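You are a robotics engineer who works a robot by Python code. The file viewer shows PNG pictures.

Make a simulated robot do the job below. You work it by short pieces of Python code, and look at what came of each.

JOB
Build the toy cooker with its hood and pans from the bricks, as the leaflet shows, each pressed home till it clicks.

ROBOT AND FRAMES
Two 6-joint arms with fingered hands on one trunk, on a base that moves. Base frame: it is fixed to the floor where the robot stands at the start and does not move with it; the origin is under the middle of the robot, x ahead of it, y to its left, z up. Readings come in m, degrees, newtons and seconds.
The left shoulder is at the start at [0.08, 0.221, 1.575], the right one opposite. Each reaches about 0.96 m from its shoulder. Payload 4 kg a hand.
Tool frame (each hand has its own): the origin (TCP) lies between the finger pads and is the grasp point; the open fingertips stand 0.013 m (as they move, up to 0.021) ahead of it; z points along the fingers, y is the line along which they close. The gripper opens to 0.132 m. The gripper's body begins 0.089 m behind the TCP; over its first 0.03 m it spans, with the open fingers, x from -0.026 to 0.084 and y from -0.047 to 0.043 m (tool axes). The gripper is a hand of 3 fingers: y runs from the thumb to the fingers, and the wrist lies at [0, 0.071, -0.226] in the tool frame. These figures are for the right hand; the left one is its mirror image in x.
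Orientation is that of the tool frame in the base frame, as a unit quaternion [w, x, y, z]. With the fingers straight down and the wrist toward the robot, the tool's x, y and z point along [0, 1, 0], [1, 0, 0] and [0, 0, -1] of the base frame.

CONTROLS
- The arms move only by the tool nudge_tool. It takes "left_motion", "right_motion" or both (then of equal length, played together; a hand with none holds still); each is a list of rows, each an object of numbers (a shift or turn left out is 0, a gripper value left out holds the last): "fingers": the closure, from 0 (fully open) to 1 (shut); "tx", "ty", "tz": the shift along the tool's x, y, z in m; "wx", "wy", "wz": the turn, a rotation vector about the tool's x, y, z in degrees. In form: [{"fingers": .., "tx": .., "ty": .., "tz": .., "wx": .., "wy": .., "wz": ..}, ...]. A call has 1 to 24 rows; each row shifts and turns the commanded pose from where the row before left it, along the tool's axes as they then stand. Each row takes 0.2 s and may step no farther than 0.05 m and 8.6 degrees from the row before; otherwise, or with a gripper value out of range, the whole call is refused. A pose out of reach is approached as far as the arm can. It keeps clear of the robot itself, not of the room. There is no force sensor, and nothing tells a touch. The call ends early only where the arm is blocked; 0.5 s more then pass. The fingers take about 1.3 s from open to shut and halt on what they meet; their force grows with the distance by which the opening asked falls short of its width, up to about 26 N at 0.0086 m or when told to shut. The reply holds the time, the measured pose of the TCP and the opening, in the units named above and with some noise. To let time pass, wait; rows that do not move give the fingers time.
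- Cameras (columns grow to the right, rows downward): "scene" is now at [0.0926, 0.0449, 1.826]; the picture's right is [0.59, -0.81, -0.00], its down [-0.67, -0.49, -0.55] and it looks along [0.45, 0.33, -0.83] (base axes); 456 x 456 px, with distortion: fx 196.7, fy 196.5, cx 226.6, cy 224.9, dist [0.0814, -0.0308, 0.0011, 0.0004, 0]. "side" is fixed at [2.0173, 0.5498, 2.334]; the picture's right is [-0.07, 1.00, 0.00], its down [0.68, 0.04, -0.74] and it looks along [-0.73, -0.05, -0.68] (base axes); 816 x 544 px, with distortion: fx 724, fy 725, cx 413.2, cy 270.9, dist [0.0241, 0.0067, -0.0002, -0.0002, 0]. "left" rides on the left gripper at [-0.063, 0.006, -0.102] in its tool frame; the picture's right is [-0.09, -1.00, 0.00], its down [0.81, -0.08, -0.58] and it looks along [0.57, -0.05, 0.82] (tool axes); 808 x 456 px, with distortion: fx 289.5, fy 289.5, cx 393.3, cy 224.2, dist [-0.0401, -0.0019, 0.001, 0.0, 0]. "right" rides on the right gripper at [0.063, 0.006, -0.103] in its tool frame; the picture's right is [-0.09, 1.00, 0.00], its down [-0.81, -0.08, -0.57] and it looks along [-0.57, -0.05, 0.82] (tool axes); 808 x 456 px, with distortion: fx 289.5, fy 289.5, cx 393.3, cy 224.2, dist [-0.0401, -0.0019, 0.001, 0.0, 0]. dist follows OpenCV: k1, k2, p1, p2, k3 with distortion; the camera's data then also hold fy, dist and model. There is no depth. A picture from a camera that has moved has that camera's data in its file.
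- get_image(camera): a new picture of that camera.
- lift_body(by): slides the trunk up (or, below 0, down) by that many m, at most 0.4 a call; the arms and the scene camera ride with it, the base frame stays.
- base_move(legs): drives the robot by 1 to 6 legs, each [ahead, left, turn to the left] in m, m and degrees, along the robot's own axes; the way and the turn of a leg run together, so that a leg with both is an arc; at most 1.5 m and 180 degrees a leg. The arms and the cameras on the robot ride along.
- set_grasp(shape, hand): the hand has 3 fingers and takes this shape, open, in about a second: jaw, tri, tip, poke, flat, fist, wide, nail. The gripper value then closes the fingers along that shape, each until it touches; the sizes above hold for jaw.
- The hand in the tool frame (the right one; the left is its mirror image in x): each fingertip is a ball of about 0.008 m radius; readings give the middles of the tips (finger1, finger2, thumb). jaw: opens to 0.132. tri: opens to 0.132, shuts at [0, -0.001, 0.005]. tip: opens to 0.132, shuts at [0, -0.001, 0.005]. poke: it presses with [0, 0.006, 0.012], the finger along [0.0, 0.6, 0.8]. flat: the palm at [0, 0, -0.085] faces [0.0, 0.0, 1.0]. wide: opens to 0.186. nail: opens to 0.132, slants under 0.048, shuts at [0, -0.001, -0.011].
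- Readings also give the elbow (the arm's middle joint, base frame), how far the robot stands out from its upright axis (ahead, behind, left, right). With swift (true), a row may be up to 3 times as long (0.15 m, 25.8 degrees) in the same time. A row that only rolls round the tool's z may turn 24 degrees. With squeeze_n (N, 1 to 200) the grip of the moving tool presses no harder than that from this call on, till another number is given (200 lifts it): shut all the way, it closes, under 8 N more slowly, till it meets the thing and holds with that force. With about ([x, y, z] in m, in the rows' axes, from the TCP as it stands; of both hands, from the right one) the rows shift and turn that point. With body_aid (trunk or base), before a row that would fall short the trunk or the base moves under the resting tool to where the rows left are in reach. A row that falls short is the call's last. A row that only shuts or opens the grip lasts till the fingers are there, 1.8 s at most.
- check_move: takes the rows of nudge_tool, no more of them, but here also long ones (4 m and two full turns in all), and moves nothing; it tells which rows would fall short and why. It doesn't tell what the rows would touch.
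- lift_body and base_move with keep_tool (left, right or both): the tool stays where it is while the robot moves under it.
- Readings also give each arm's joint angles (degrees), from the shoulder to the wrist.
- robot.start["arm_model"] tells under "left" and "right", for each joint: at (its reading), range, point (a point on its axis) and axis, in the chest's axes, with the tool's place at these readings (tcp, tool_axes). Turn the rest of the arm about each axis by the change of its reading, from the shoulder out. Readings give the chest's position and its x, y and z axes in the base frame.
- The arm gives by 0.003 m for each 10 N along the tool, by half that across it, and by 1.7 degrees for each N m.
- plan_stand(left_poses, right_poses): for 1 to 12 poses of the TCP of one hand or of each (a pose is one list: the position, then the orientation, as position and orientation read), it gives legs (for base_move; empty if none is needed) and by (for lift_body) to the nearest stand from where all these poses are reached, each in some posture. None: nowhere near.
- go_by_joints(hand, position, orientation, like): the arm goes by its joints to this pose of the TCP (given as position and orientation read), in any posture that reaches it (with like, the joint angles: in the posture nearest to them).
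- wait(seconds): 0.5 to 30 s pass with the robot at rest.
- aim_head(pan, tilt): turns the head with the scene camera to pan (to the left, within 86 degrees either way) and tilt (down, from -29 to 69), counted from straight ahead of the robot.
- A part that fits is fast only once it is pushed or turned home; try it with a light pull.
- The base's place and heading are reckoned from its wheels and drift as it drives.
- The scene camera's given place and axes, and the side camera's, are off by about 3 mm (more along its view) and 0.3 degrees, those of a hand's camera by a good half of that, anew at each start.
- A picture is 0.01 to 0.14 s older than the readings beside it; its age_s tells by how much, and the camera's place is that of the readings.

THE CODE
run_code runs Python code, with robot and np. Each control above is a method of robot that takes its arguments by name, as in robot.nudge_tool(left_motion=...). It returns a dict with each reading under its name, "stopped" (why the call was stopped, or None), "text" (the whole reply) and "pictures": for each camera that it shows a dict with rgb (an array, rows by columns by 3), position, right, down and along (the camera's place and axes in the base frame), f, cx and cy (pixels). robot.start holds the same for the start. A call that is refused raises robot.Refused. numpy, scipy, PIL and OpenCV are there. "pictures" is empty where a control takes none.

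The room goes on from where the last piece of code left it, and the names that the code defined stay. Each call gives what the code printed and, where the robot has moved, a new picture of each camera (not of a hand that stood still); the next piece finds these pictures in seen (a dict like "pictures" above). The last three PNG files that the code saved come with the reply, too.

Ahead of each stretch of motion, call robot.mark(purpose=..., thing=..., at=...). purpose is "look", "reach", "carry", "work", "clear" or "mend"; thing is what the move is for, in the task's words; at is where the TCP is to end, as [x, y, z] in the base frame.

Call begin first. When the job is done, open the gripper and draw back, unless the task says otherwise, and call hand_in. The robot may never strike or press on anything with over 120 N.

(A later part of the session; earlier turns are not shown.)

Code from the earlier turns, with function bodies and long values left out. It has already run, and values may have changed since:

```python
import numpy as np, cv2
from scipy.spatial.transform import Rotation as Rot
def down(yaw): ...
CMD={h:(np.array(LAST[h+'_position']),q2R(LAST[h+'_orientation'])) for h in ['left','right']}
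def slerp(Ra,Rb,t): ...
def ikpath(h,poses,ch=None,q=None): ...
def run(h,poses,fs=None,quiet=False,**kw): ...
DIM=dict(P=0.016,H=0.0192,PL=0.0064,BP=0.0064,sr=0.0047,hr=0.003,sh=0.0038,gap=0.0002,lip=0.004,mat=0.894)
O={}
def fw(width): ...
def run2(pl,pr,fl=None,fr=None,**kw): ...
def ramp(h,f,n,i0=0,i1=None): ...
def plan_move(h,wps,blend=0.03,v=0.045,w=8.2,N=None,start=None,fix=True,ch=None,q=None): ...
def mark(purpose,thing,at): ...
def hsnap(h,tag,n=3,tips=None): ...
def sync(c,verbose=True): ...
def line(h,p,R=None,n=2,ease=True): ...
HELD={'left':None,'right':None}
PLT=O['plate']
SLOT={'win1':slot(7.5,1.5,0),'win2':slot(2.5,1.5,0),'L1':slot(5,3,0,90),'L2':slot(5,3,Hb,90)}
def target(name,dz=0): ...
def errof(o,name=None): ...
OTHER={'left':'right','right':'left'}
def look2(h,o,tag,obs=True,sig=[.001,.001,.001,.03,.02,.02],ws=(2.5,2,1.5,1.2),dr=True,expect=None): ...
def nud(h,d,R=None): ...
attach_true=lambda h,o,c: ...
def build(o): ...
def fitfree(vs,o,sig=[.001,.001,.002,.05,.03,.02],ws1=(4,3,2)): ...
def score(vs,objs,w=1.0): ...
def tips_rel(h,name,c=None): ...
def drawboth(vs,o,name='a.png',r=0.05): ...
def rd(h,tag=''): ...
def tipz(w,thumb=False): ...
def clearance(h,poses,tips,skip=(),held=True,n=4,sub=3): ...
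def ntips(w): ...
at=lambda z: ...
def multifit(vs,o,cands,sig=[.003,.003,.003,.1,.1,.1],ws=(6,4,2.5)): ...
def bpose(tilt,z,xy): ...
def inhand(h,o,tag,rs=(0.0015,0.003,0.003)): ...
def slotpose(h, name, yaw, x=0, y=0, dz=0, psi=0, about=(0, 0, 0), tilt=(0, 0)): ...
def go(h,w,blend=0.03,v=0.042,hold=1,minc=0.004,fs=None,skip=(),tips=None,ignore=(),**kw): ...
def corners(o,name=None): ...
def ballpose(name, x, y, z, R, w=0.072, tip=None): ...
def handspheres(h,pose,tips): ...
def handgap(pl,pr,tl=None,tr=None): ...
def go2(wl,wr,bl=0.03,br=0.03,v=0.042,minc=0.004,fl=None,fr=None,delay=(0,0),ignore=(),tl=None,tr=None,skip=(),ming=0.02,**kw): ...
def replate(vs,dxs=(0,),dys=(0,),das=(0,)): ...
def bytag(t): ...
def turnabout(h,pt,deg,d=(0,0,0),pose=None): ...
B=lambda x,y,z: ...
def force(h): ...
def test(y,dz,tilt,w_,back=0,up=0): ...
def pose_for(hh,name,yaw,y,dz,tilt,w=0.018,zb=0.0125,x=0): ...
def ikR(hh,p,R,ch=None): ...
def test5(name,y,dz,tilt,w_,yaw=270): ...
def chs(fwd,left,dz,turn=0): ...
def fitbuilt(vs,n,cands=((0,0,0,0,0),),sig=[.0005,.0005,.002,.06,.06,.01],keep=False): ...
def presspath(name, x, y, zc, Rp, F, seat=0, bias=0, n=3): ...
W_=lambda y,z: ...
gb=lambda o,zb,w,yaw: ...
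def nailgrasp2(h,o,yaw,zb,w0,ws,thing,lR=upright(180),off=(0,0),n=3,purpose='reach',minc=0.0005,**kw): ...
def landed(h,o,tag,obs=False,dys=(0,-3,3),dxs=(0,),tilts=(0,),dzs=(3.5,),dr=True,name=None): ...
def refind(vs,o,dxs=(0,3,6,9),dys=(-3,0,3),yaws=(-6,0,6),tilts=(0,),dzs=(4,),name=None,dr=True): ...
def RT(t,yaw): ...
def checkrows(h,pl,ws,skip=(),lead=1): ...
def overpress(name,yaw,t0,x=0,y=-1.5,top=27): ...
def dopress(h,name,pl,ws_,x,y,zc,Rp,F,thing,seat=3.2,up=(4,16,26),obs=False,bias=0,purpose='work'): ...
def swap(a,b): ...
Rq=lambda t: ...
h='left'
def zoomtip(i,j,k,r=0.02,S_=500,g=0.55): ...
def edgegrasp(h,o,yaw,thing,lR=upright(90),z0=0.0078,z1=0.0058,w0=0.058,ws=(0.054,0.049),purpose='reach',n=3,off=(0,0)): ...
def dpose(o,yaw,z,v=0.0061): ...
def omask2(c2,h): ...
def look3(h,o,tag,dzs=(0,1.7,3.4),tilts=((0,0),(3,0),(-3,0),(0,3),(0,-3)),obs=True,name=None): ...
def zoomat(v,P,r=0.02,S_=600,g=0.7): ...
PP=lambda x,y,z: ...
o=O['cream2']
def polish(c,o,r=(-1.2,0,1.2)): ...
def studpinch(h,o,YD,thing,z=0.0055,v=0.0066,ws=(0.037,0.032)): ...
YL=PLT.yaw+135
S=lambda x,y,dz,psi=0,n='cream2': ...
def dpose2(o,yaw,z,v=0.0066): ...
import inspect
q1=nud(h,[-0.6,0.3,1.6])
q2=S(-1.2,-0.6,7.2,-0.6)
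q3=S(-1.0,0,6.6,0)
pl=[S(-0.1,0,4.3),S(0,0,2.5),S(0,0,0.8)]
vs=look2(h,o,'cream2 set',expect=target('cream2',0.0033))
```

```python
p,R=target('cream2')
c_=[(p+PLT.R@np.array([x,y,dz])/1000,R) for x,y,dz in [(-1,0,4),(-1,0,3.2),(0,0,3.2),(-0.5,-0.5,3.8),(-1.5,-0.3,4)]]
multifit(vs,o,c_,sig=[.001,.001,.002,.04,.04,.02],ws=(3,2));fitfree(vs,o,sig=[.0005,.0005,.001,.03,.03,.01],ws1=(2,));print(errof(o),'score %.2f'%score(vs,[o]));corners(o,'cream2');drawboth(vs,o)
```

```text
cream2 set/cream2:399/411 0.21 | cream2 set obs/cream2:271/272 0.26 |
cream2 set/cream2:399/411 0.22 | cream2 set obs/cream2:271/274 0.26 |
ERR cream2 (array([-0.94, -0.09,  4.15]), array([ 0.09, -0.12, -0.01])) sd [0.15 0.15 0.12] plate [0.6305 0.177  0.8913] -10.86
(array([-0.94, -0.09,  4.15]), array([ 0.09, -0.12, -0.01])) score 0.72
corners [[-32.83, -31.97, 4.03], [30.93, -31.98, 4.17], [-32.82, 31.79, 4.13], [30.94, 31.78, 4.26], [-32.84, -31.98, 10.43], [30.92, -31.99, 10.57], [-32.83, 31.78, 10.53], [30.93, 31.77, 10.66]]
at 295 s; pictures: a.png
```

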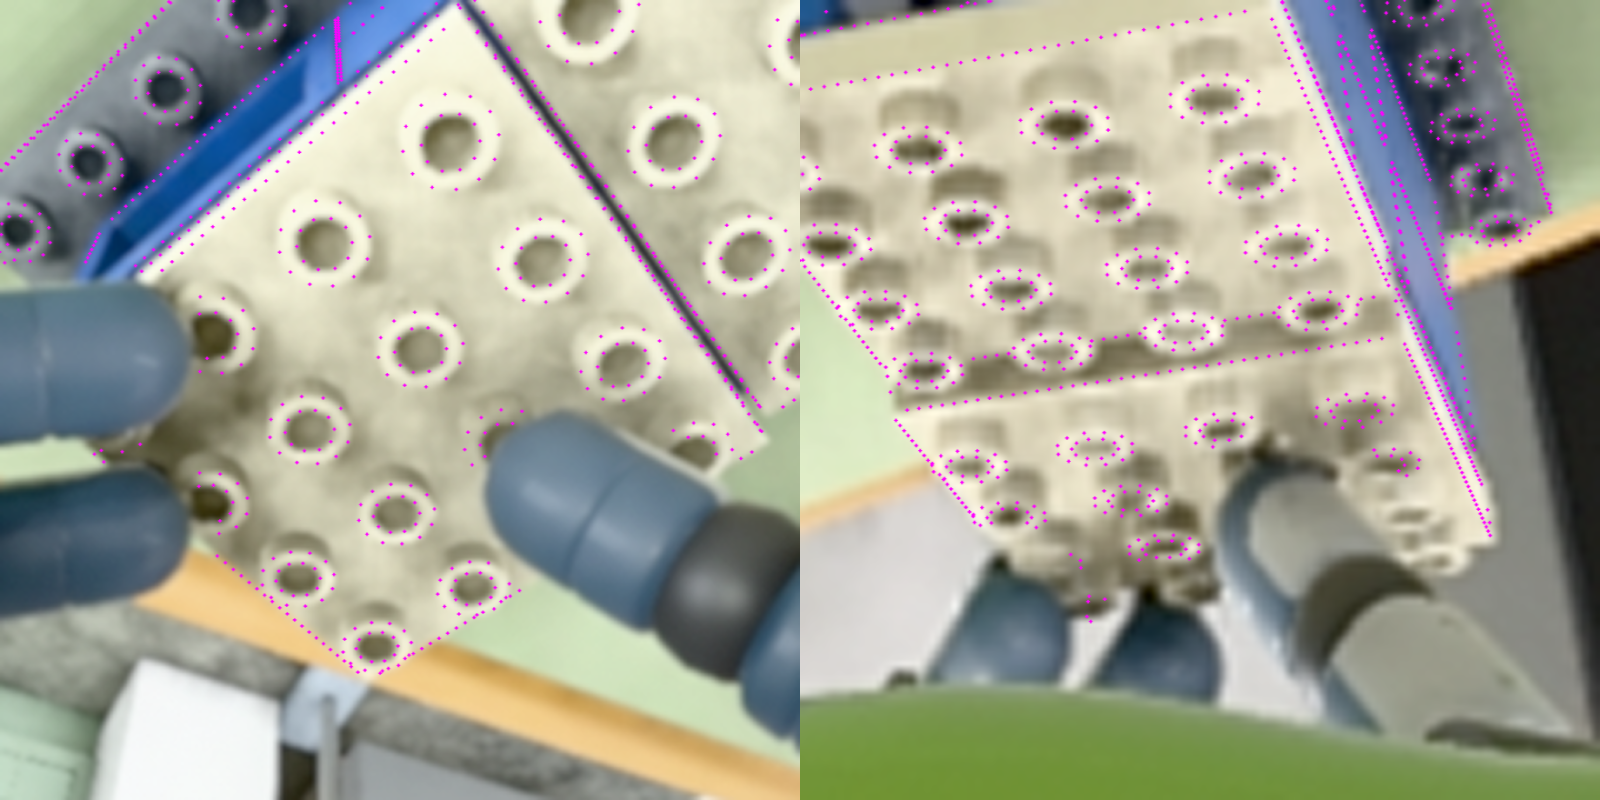

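```python
pl=[S(0,0,3.4),S(0.4,0,5.4),S(0.6,0,5.2)]
mark('carry','cream plate',pl[-1][0]);run(h,pl,quiet=True);rd(h);print('F',force(h))
def look4(h,o,tag,cands,obs=True,name=None):
    name=name or o.name;vs=[hsnap(h,tag)]
    if obs: c2=hsnap(OTHER[h],tag+' obs');c2['mask']=c2['mask']|omask2(c2,h);vs.append(c2)
    o.parent=None;st=o.state;o.state='held';p,R=target(name);o.p,o.R=p+PLT.R@np.array(cands[0])/1000,R;replate(vs);p,R=target(name)
    multifit(vs,o,[(p+PLT.R@np.array(c)/1000,R) for c in cands],sig=[.001,.001,.002,.04,.04,.02],ws=(3,2));fitfree(vs,o,sig=[.0005,.0005,.001,.03,.03,.01],ws1=(2,));print('score %.2f'%score(vs,[o]));corners(o,name);drawboth(vs,o);o.state=st;return vs
vs=look4(h,o,'cream2 slid',[(0,0,4),(-1,0,4.2),(0,0,3.2),(0,0,5.2),(-0.5,0.5,4.5)])
```

```text
t 295.70 w 32.2 err(tool) [1.8 1.1 0.1] z above mat 56.2 [[-12.4, 24.0, -11.2], [12.0, 24.1, -9.9], [0.9, -24.1, -13.5]]
F -0.36251510110663077
search plate 0.71 [0.6306 0.1773 0.8913] -10.9
plate [0.6301 0.1777 0.8913] -11.0 score 0.70
cream2 slid/cream2:361/371 0.24 | cream2 slid obs/cream2:358/359 0.27 |
cream2 slid/cream2:362/375 0.20 | cream2 slid obs/cream2:357/359 0.26 |
ERR cream2 (array([ 0.  , -0.14,  3.97]), array([-0.02, -0.05,  0.21])) sd [0.16 0.15 0.11] plate [0.6302 0.1776 0.8913] -11.03
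score 0.76
corners [[-31.76, -32.14, 3.95], [32.0, -31.91, 4.01], [-31.99, 31.62, 3.94], [31.77, 31.85, 3.99], [-31.77, -32.14, 10.35], [31.99, -31.91, 10.41], [-32.0, 31.62, 10.34], [31.76, 31.85, 10.39]]
at 296 s; pictures: scene, side, a.png
```

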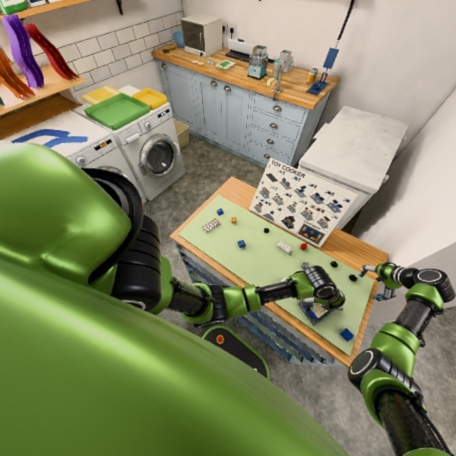

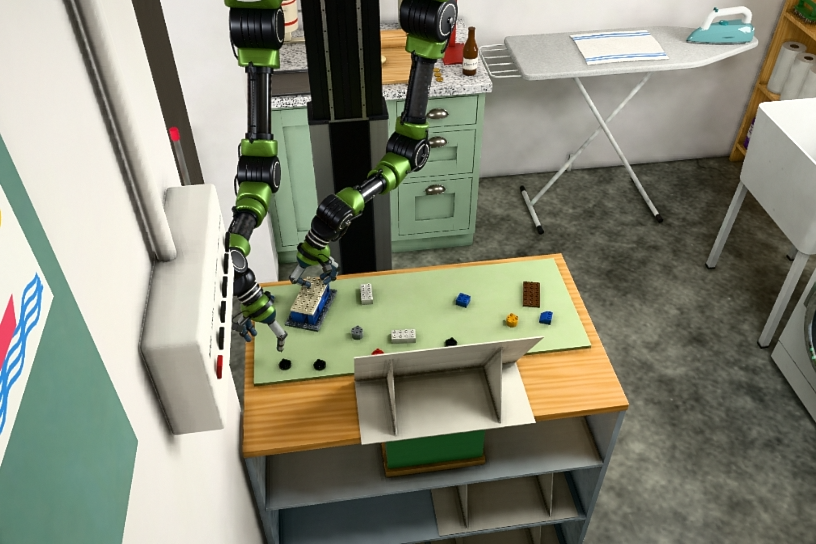

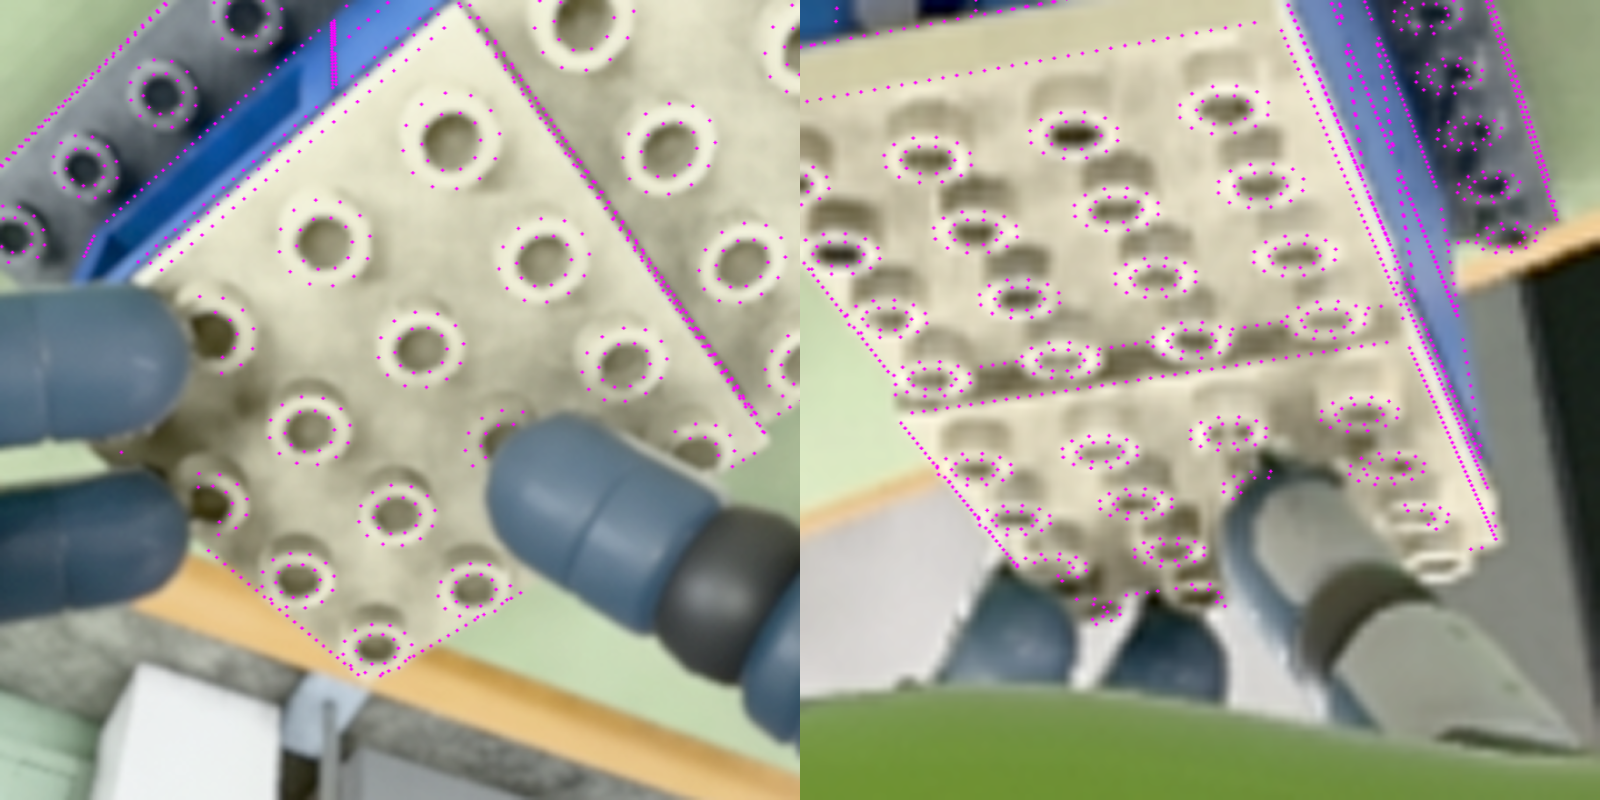

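```python
attach_true(h,o,vs[0]);sync(vs[0])
pl=[S(0,0,1.0),S(0,0,-4),S(0,0,-10),S(0,0,-16),S(0,0,-19.5)]
mark('work','cream plate',pl[-1][0]);run(h,pl,quiet=True);rd(h);print('F',force(h))
vs=look3(h,o,'cream2 pressed')
```

```text
true-cmd mm [-0.8   0.59 -0.71] deg [0.12 0.11 0.1 ] | true-meas [ 1.3   0.63 -0.6 ]
 t 297.30 w 37.0 err(tool) [ -0.1  -3.2 -17.7] z above mat 49.9 [[-12.1, 27.4, -12.1], [11.7, 27.2, -12.0], [-0.5, -23.2, -15.9]]
F 59.2063509617528
search plate 0.66 [0.6306 0.1779 0.8913] -11.2
plate [0.6307 0.1781 0.8913] -10.73 score 0.73
cream2 pressed/cream2:299/369 0.68 | cream2 pressed obs/cream2:286/292 0.64 |
cream2 pressed/cream2:259/371 0.53 | cream2 pressed obs/cream2:275/298 0.55 |
ERR cream2 (array([-0.54, -0.39, -1.7 ]), array([0.07, 1.61, 0.02])) sd [0.17 0.19 0.15] plate [0.6306 0.1778 0.8913] -10.87
score 0.76
corners [[-32.4, -32.28, -0.84], [31.34, -32.25, -2.63], [-32.42, 31.48, -0.76], [31.31, 31.51, -2.55], [-32.22, -32.29, 5.55], [31.52, -32.26, 3.76], [-32.24, 31.47, 5.63], [31.49, 31.5, 3.84]]
at 297 s; pictures: scene, left, side, a.png
```

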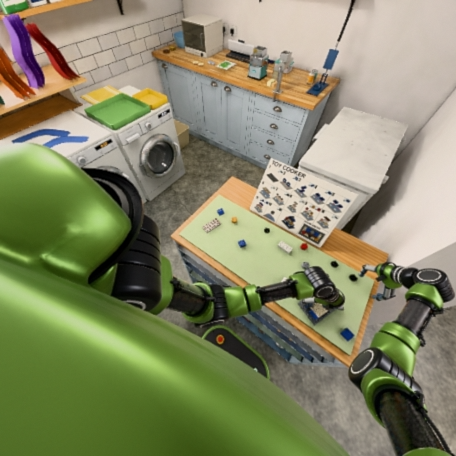

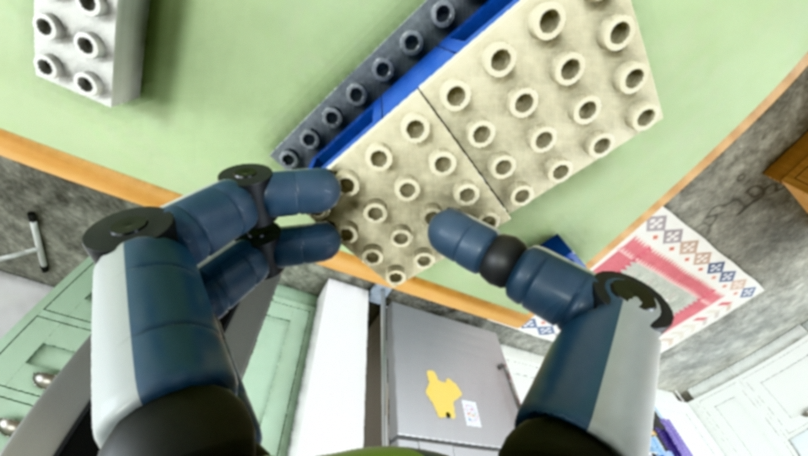

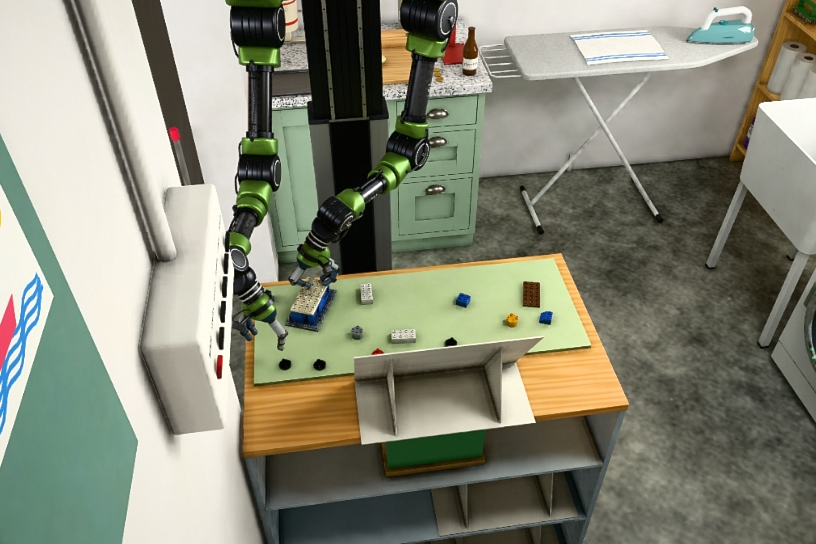

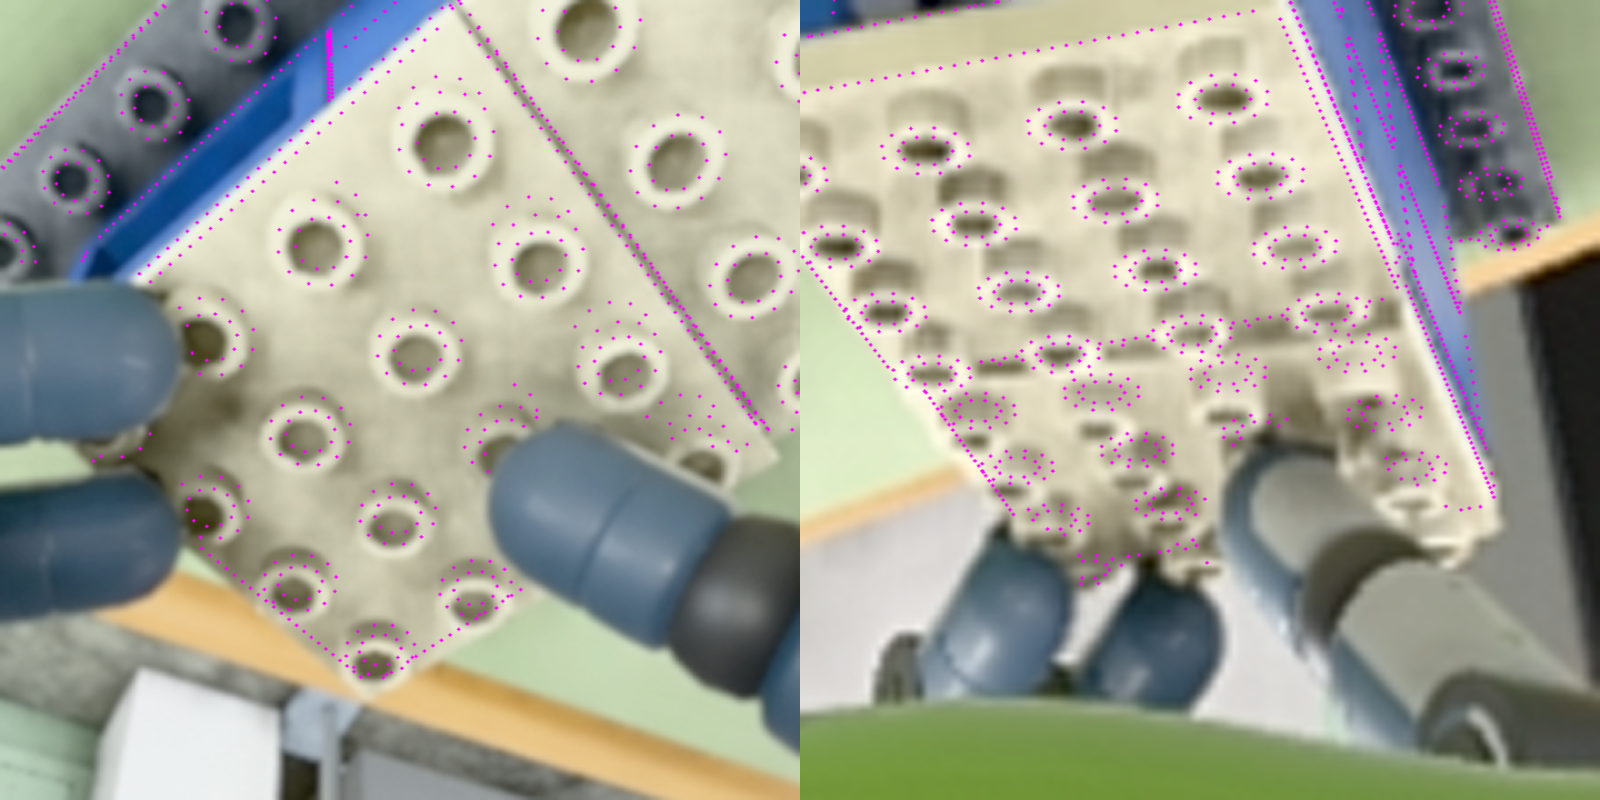

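```python
build(o)
fitbuilt(vs,'cream2',[(0,0,0,0,0),(0,3.2,0,0,0),(0,1.6,-2.9,0,0),(0,1.6,2.9,0,0),(0,1.6,0,2.9,0),(0,1.6,0,-2.9,0),(0,2,-2,-1,0)],sig=[.0002,.0002,.003,.06,.06,.004],keep=True);corners(o,'cream2');drawboth(vs,o)
```

```text
cand (0, 0, 0, 0, 0) (array([-0.04,  0.14,  0.32]), array([-0.15, -1.93,  0.09])) score 0.63
  cand (0, 3.2, 0, 0, 0) (array([-0.22,  0.07,  1.88]), array([-2.38, -0.72, -0.02])) score 0.71
  cand (0, 1.6, -2.9, 0, 0) (array([-0.22,  0.07,  1.88]), array([-2.39, -0.72, -0.01])) score 0.71
  cand (0, 1.6, 2.9, 0, 0) (array([-0.32, -0.28,  1.13]), array([ 3.62,  0.34, -0.05])) score 0.63
  cand (0, 1.6, 0, 2.9, 0) (array([-0.24,  0.06,  1.84]), array([-2.29, -0.59, -0.02])) score 0.71
  cand (0, 1.6, 0, -2.9, 0) (array([-0.22,  0.07,  1.88]), array([-2.39, -0.72, -0.01])) score 0.71
  cand (0, 2, -2, -1, 0) (array([-0.22,  0.07,  1.88]), array([-2.39, -0.72, -0.02])) score 0.71
best cream2 (array([-0.24,  0.06,  1.84]), array([-2.29, -0.59, -0.02]))
corners [[-32.13, -31.79, 2.79], [31.62, -31.79, 3.44], [-32.1, 31.92, 0.23], [31.65, 31.92, 0.89], [-32.2, -31.53, 9.18], [31.56, -31.54, 9.84], [-32.17, 32.18, 6.63], [31.59, 32.17, 7.29]]
at 297 s; pictures: a.png
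```

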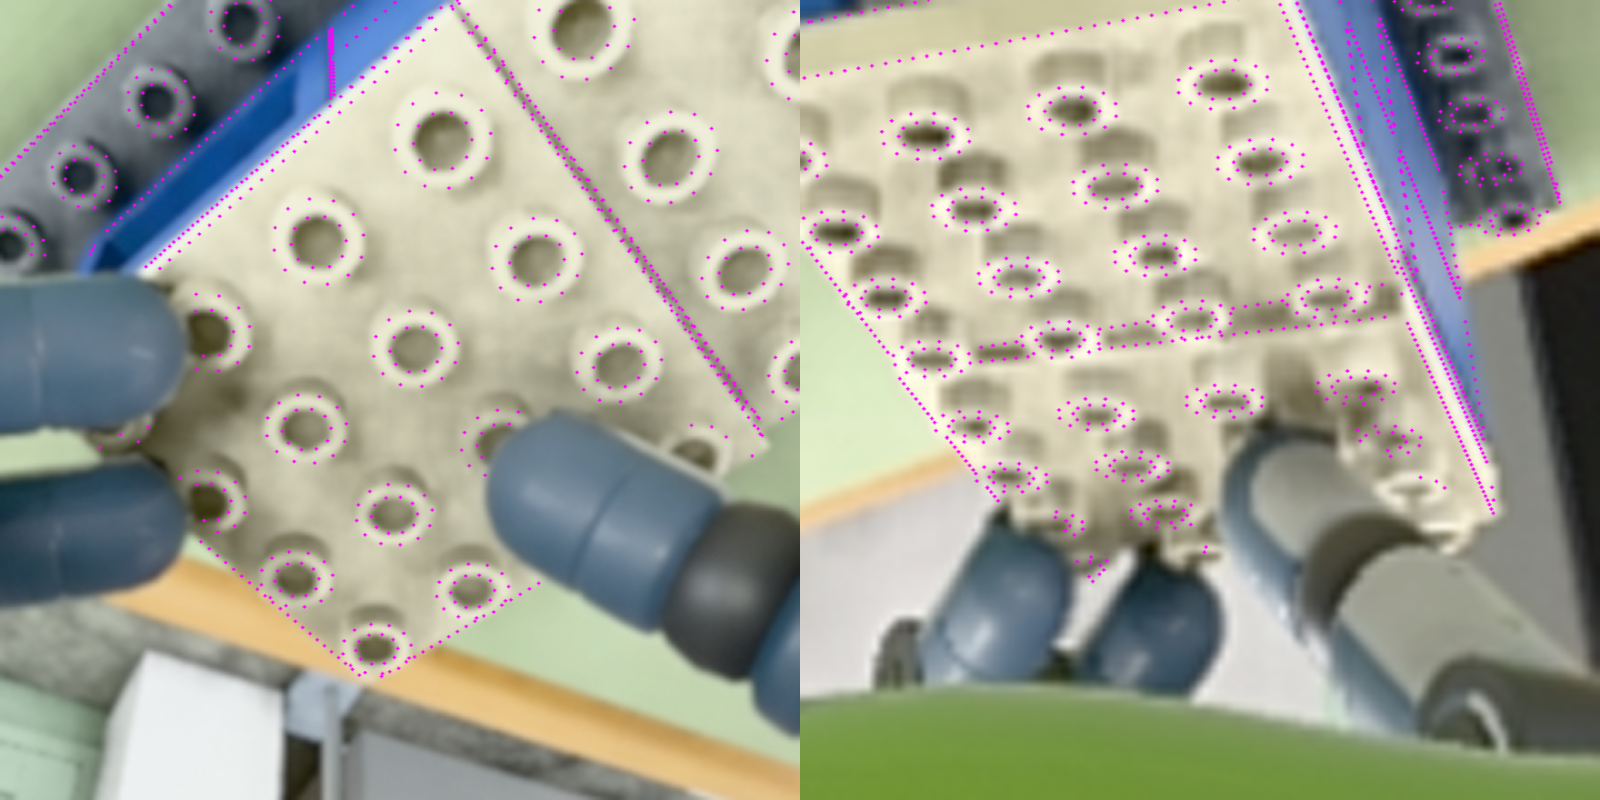

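```python
for n,(lp,lR) in SLOT.items(): print(n,(lp*1000).round(1),round(np.degrees(np.arctan2(lR[1,0],lR[0,0]))),O[n].kind,O[n].nx,O[n].ny,round(O[n].h()*1000,1))
print(DIM)
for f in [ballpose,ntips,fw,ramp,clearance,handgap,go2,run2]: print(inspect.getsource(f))
```

```text
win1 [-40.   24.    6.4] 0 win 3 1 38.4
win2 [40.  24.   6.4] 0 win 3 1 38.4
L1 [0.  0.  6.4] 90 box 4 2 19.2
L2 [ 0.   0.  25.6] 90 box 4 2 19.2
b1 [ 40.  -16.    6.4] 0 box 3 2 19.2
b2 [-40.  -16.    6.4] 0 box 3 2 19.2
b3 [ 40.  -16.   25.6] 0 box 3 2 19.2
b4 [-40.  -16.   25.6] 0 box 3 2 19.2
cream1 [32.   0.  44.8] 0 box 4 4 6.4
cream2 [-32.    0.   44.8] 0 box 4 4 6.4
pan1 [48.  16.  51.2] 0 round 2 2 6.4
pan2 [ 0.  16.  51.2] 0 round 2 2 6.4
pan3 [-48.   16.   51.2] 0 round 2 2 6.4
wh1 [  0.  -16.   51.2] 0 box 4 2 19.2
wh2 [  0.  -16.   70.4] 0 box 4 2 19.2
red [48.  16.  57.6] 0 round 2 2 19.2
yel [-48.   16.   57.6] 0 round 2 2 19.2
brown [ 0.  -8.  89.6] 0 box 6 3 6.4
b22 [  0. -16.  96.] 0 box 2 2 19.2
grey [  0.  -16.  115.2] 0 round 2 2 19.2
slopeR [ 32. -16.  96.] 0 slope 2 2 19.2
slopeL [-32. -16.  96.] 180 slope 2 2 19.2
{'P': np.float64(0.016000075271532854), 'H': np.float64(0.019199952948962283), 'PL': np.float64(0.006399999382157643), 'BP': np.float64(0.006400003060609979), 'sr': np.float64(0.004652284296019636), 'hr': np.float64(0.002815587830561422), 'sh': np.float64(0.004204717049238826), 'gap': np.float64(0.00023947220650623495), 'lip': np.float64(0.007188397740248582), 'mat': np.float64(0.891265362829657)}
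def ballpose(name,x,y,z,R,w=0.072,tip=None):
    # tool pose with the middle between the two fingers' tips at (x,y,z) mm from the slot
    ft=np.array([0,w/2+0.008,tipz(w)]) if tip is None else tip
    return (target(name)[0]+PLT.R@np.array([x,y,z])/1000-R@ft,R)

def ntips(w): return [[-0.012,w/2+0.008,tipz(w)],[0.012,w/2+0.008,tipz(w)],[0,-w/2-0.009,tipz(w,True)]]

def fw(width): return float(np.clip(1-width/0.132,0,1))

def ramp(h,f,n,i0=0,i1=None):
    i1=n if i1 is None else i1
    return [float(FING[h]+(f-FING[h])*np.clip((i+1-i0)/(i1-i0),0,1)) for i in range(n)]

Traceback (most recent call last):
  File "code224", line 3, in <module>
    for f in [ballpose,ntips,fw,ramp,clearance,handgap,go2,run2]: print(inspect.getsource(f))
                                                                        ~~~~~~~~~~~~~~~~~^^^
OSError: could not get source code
at 297 s; pictures: none, as the robot has not moved
```

```python
Rp=down(PLT.yaw+90)
u1=S(0,0,-8);u2=S(0,0,1.0);u3=S(0,0,3.0);u4=S(0,0,9)
HELD[h]=None
top=ballpose('cream2',1.0,-9.5,22.6+8,Rp);mid=((u4[0]+top[0])/2+[0,0,0.006],slerp(u4[1],Rp,0.5))
pm=plan_move(h,[mid,top],blend=0.01,start=u4)
pl=[u1,u2,u3,u4]+pm;ws_=[0.031,0.031,0.039,0.042]+list(np.linspace(0.048,0.072,len(pm)-1))+[0.072]
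print(len(pm),[round((q[0]-target('cream2')[0])[2]*1000,1) for q in pl],tipz(0.072),tipz(0.042))
checkrows(h,pl[4:],ws_[4:])
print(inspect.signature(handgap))
```

```text
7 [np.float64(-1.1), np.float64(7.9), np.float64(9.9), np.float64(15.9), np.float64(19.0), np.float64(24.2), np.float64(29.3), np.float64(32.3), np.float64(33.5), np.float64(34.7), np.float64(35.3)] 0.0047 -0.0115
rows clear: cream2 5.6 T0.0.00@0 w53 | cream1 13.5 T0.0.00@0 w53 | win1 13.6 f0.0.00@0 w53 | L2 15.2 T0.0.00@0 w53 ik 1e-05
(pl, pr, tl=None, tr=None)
at 297 s; pictures: none, as the robot has not moved
```

```python
u4=S(0,0,12)
top=ballpose('cream2',1.0,-9.5,22.6+8,Rp);mid=((u4[0]+top[0])/2+[0,0,0.011],slerp(u4[1],Rp,0.5))
pm=plan_move(h,[mid,top],blend=0.01,start=u4) if False else None
HELD[h]=None
```

```text
Traceback (most recent call last):
  File "code226", line 1, in <module>
    u4=S(0,0,12)
  File "code213", line 3, in <lambda>
    S=lambda x,y,dz,psi=0,n='cream2':slotpose(h,n,YL,x,y,dz,psi)
                                     ~~~~~~~~^^^^^^^^^^^^^^^^^^^
  File "code116", line 4, in slotpose
    return toolfor(h,(a+Rw@(p-a)+PLT.R@np.array([x,y,dz])/1000,Rw@R),yaw)
  File "code34", line 9, in toolfor
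    o,lp,lR=HELD[h];sym=[0] if o.kind=='slope' else ([0,90,180,270] if o.nx==o.ny else [0,180])
    ^^^^^^^
TypeError: cannot unpack non-iterable NoneType object
at 297 s; pictures: none, as the robot has not moved
```

```python
u4=(u4[0]+[0,0,0.003],u4[1])
top=ballpose('cream2',1.0,-9.5,22.6+8,Rp);mid=((u4[0]+top[0])/2+[0,0,0.011],slerp(u4[1],Rp,0.5))
pm=plan_move(h,[mid,top],blend=0.01,start=u4)
pl=[u1,u2,u3,u4]+pm;ws_=[0.031,0.031,0.039,0.042]+list(np.linspace(0.044,0.072,len(pm)-1))+[0.072]
print([round((q[0]-target('cream2')[0])[2]*1000-1000*tipz(w),1) for q,w in zip(pl,ws_)])
c=checkrows(h,pl[4:],ws_[4:]);print(handgap(pl,[CMD['right']]*len(pl)))
if c>0.005: vs=dopress(h,'cream2',pl,ws_,1.0,-9.5,22.6,Rp,64,'cream plate',seat=2.2,obs=True,bias=-1.5)
```

```text
[np.float64(10.3), np.float64(19.3), np.float64(21.4), np.float64(30.4), np.float64(33.6), np.float64(38.0), np.float64(41.2), np.float64(39.7), np.float64(35.6), np.float64(31.0), np.float64(30.6)]
rows clear: cream2 9.4 f0.0.00@6 w72 | cream1 18.0 T0.0.00@0 w50 | b4 18.2 f0.0.00@6 w72 | L2 18.4 f0.0.00@6 w72 ik 1e-05
(np.float64(0.08968489534126488), 10)
pressed t 301.10 w 71.2 err(tool) [ -3.1  -1.4 -18.3] z above mat 66.7 [[-11.6, 47.0, 3.6], [11.9, 47.0, 3.4], [-0.4, -44.7, 3.5]]
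F 61
balls [[14.9, -12.7, 20.6], [-8.6, -13.1, 20.7]]
search plate 0.67 [0.63   0.1777 0.8913] -10.6
plate [0.6299 0.1777 0.8913] -10.68 score 0.67
  cand (0, 0, 0, 0, 0) (array([-0.09,  0.05,  0.3 ]), array([ 0.69, -0.04,  0.02])) score 0.78
  cand (0, 3.2, 0, 0, 0) (array([-0.09, -0.33,  1.42]), array([-0.17,  0.46,  0.02])) score 0.55
  cand (0, 1.6, 5, 0, 0) (array([-0.12, -0.05,  0.39]), array([ 0.94, -0.26, -0.03])) score 0.77
  cand (0, 1.6, -5, 0, 0) (array([-0.02, -0.08,  0.85]), array([-0.52, -0.4 , -0.02])) score 0.67
  cand (0, 1.6, 0, 4, 0) (array([-0.08,  0.04,  0.32]), array([ 0.68, -0.08,  0.02])) score 0.79
  cand (0, 1.6, 0, -4, 0) (array([-0.04, -0.08,  0.52]), array([ 0.46, -0.58, -0.04])) score 0.72
best cream2 (array([-0.08,  0.04,  0.32]), array([ 0.68, -0.08,  0.02]))
at 302 s; pictures: scene, left, side, a.png
```

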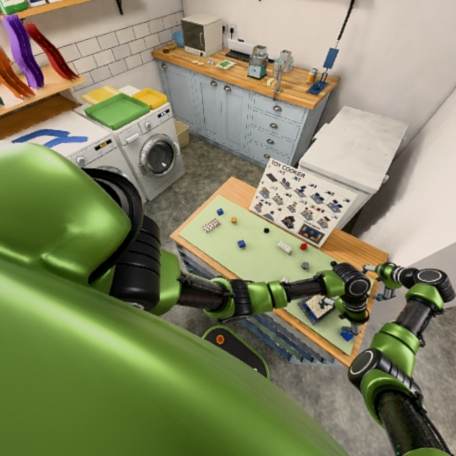

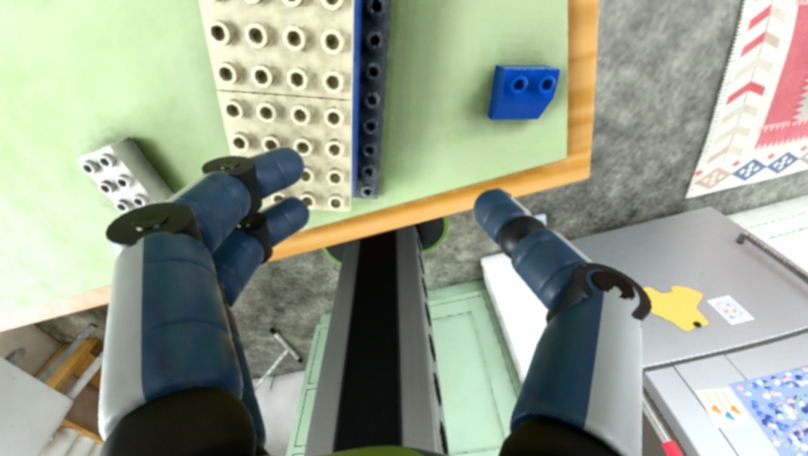

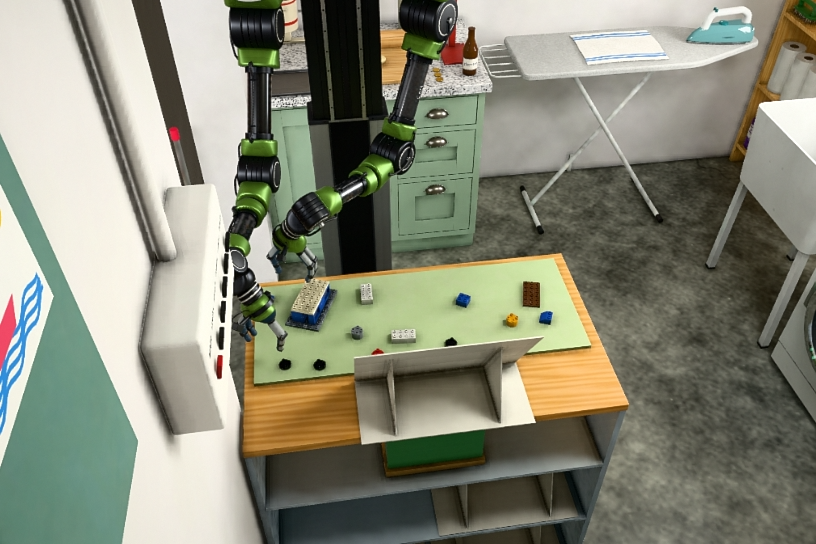

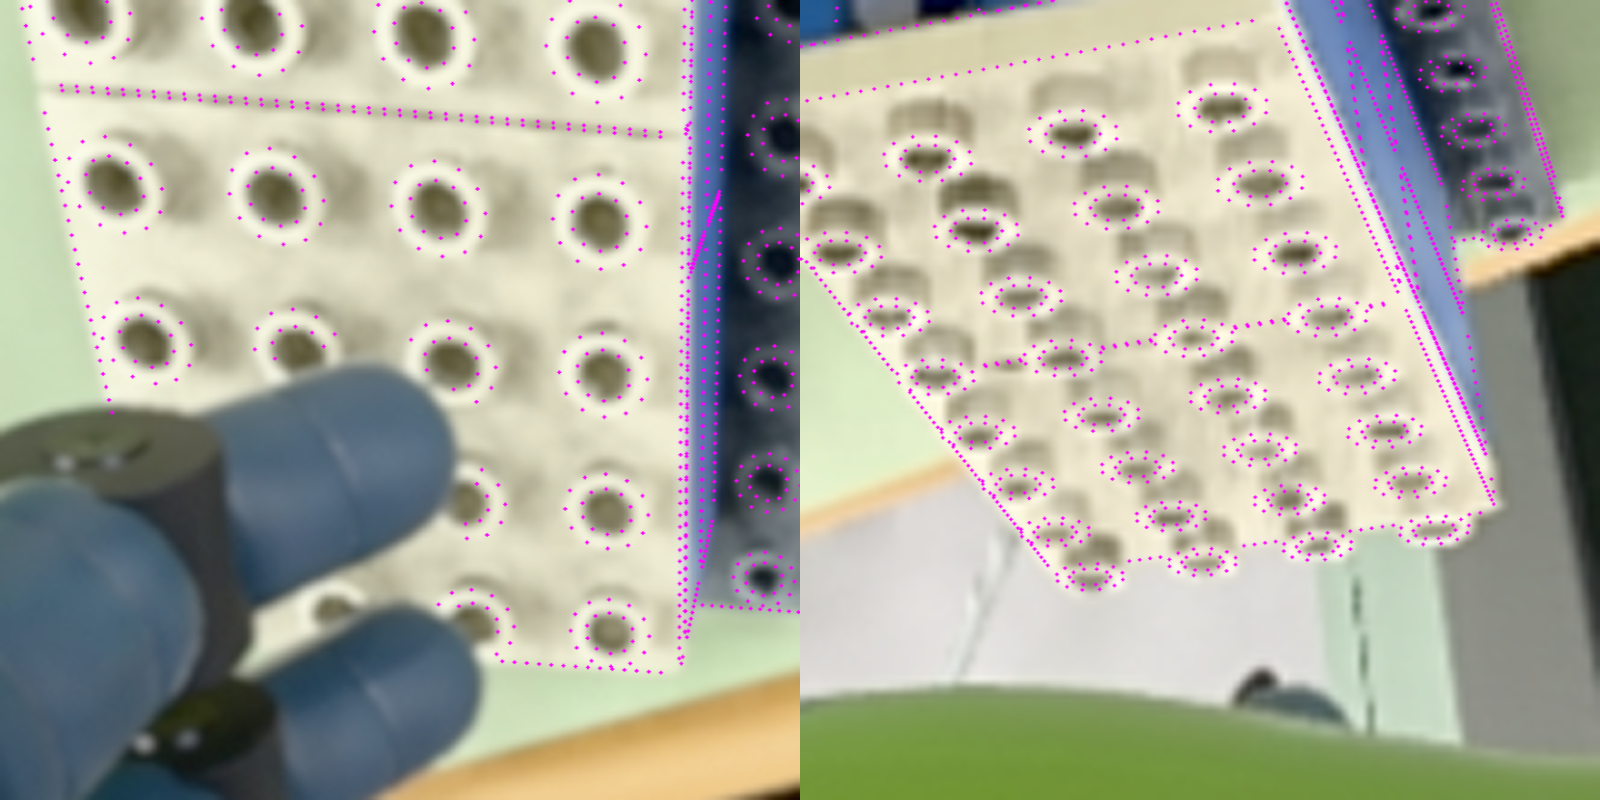

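```python
Rp=down(PLT.yaw+90)
top=ballpose('cream2',-1.5,20.5,21.2+8,Rp)
pl=plan_move(h,[(top[0]+[0,0,0.006],Rp),top],blend=0.01,v=0.025);ws_=[0.072]*len(pl)
c=checkrows(h,pl,ws_);print(len(pl))
if c>0.005: vs=dopress(h,'cream2',pl,ws_,-1.5,20.5,21.2,Rp,46,'cream plate',seat=0.6,obs=True,bias=-1.5)
```

```text
rows clear: cream2 10.4 f0.0.00@1 w72 | win1 16.8 f0.0.00@1 w72 | L2 17.4 f0.0.00@1 w72 | cream1 20.2 f0.0.00@1 w72 ik 0.0
2
pressed t 304.50 w 72.7 err(tool) [ -2.3   1.  -12.8] z above mat 67.5 [[-12.1, 46.8, 4.8], [12.2, 47.7, 4.2], [-0.4, -44.7, 3.5]]
F 43
balls [[12.7, 21.3, 19.9], [-11.6, 22.1, 20.3]]
search plate 0.76 [0.6301 0.1776 0.8913] -10.6
plate [0.6299 0.1777 0.8913] -10.73 score 0.75
  cand (0, 0, 0, 0, 0) (array([-0.  , -0.  ,  0.21]), array([-0.  ,  0.06, -0.05])) score 0.93
  cand (0, 3.2, 0, 0, 0) (array([ 0.09, -0.08,  0.9 ]), array([-0.38, -1.03, -0.02])) score 0.86
  cand (0, 1.6, 5, 0, 0) (array([-0.09, -0.  ,  0.19]), array([ 0.05, -0.2 , -0.06])) score 0.93
  cand (0, 1.6, -5, 0, 0) (array([-0.06, -0.03,  0.29]), array([-0.2 , -0.33, -0.07])) score 0.88
  cand (0, 1.6, 0, 4, 0) (array([-0.  , -0.  ,  0.22]), array([-0.01,  0.06, -0.05])) score 0.93
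  cand (0, 1.6, 0, -4, 0) (array([-0.08, -0.03,  0.3 ]), array([-0.1 , -0.49, -0.06])) score 0.89
best cream2 (array([-0.09, -0.  ,  0.19]), array([ 0.05, -0.2 , -0.06]))
at 306 s; pictures: scene, left, side, a.png
```

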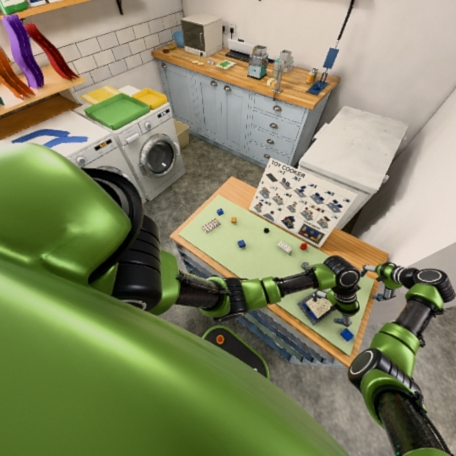

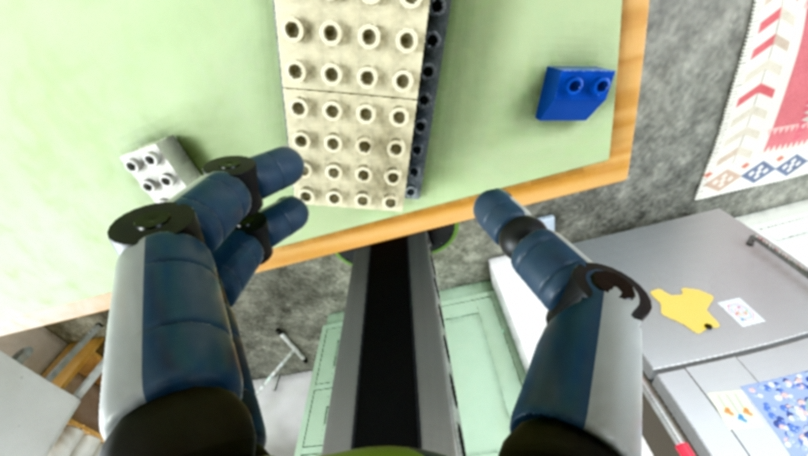

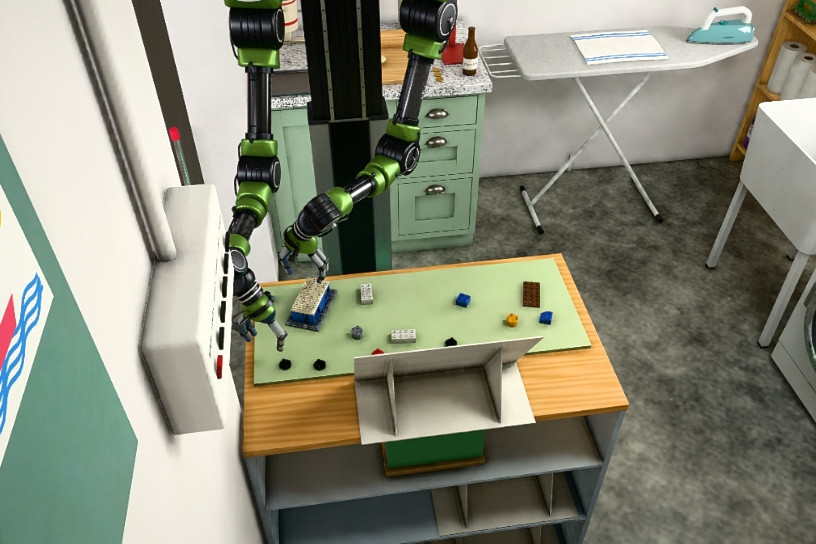

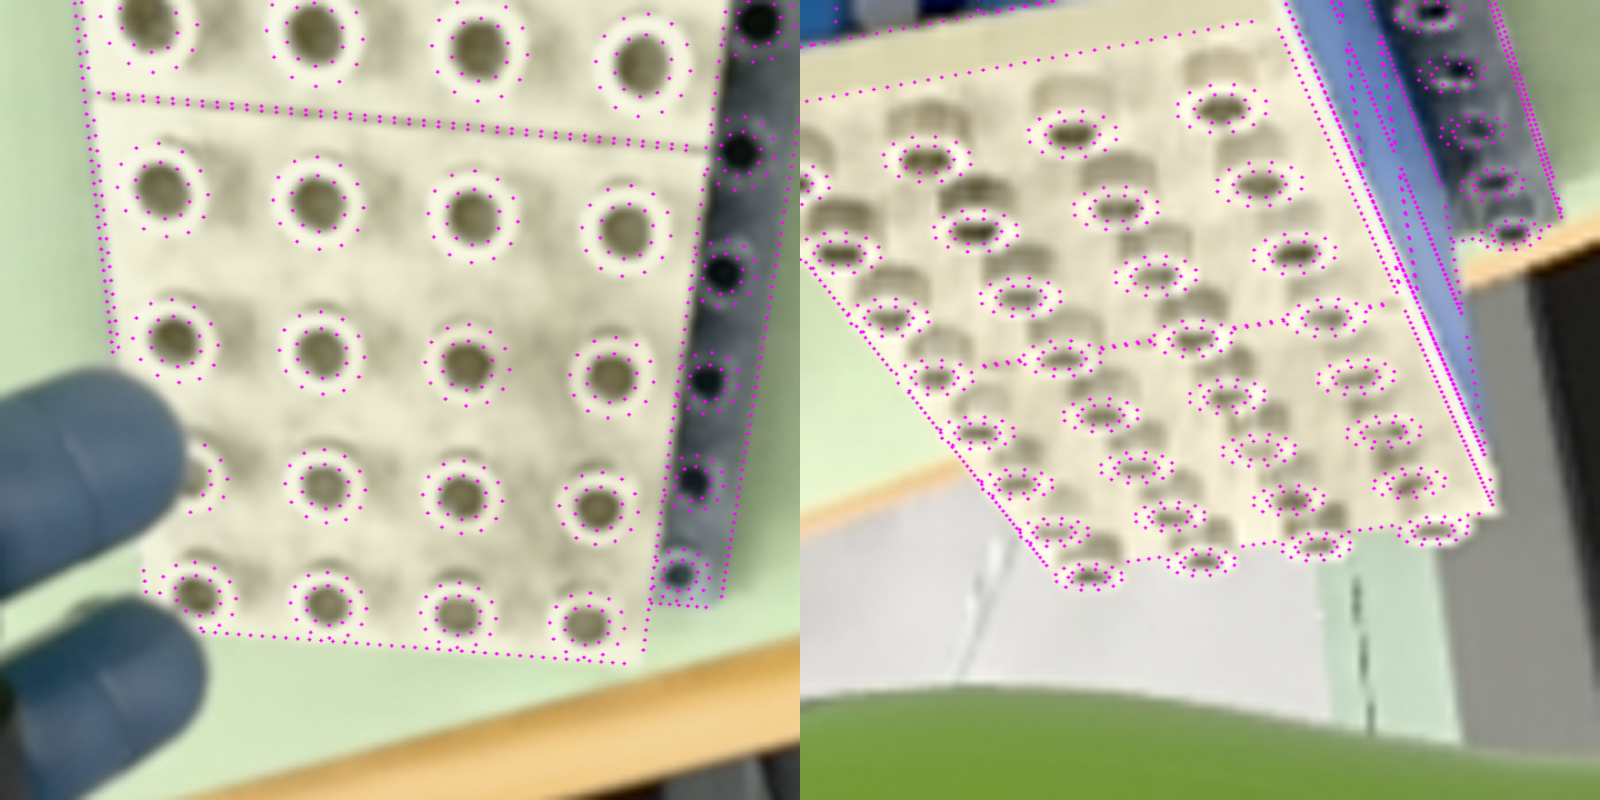

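```python
build(O['cream2'])
fitbuilt(vs,'cream1',[(0,0,0,0,0)],sig=[.0002,.0002,.003,.06,.06,.004])
```

```text
cand (0, 0, 0, 0, 0) (array([0.07, 0.  , 0.06]), array([ 0.19, -0.06, -0.01])) score 0.89
best cream1 (array([0.07, 0.  , 0.06]), array([ 0.19, -0.06, -0.01]))
at 306 s; pictures: none, as the robot has not moved
```

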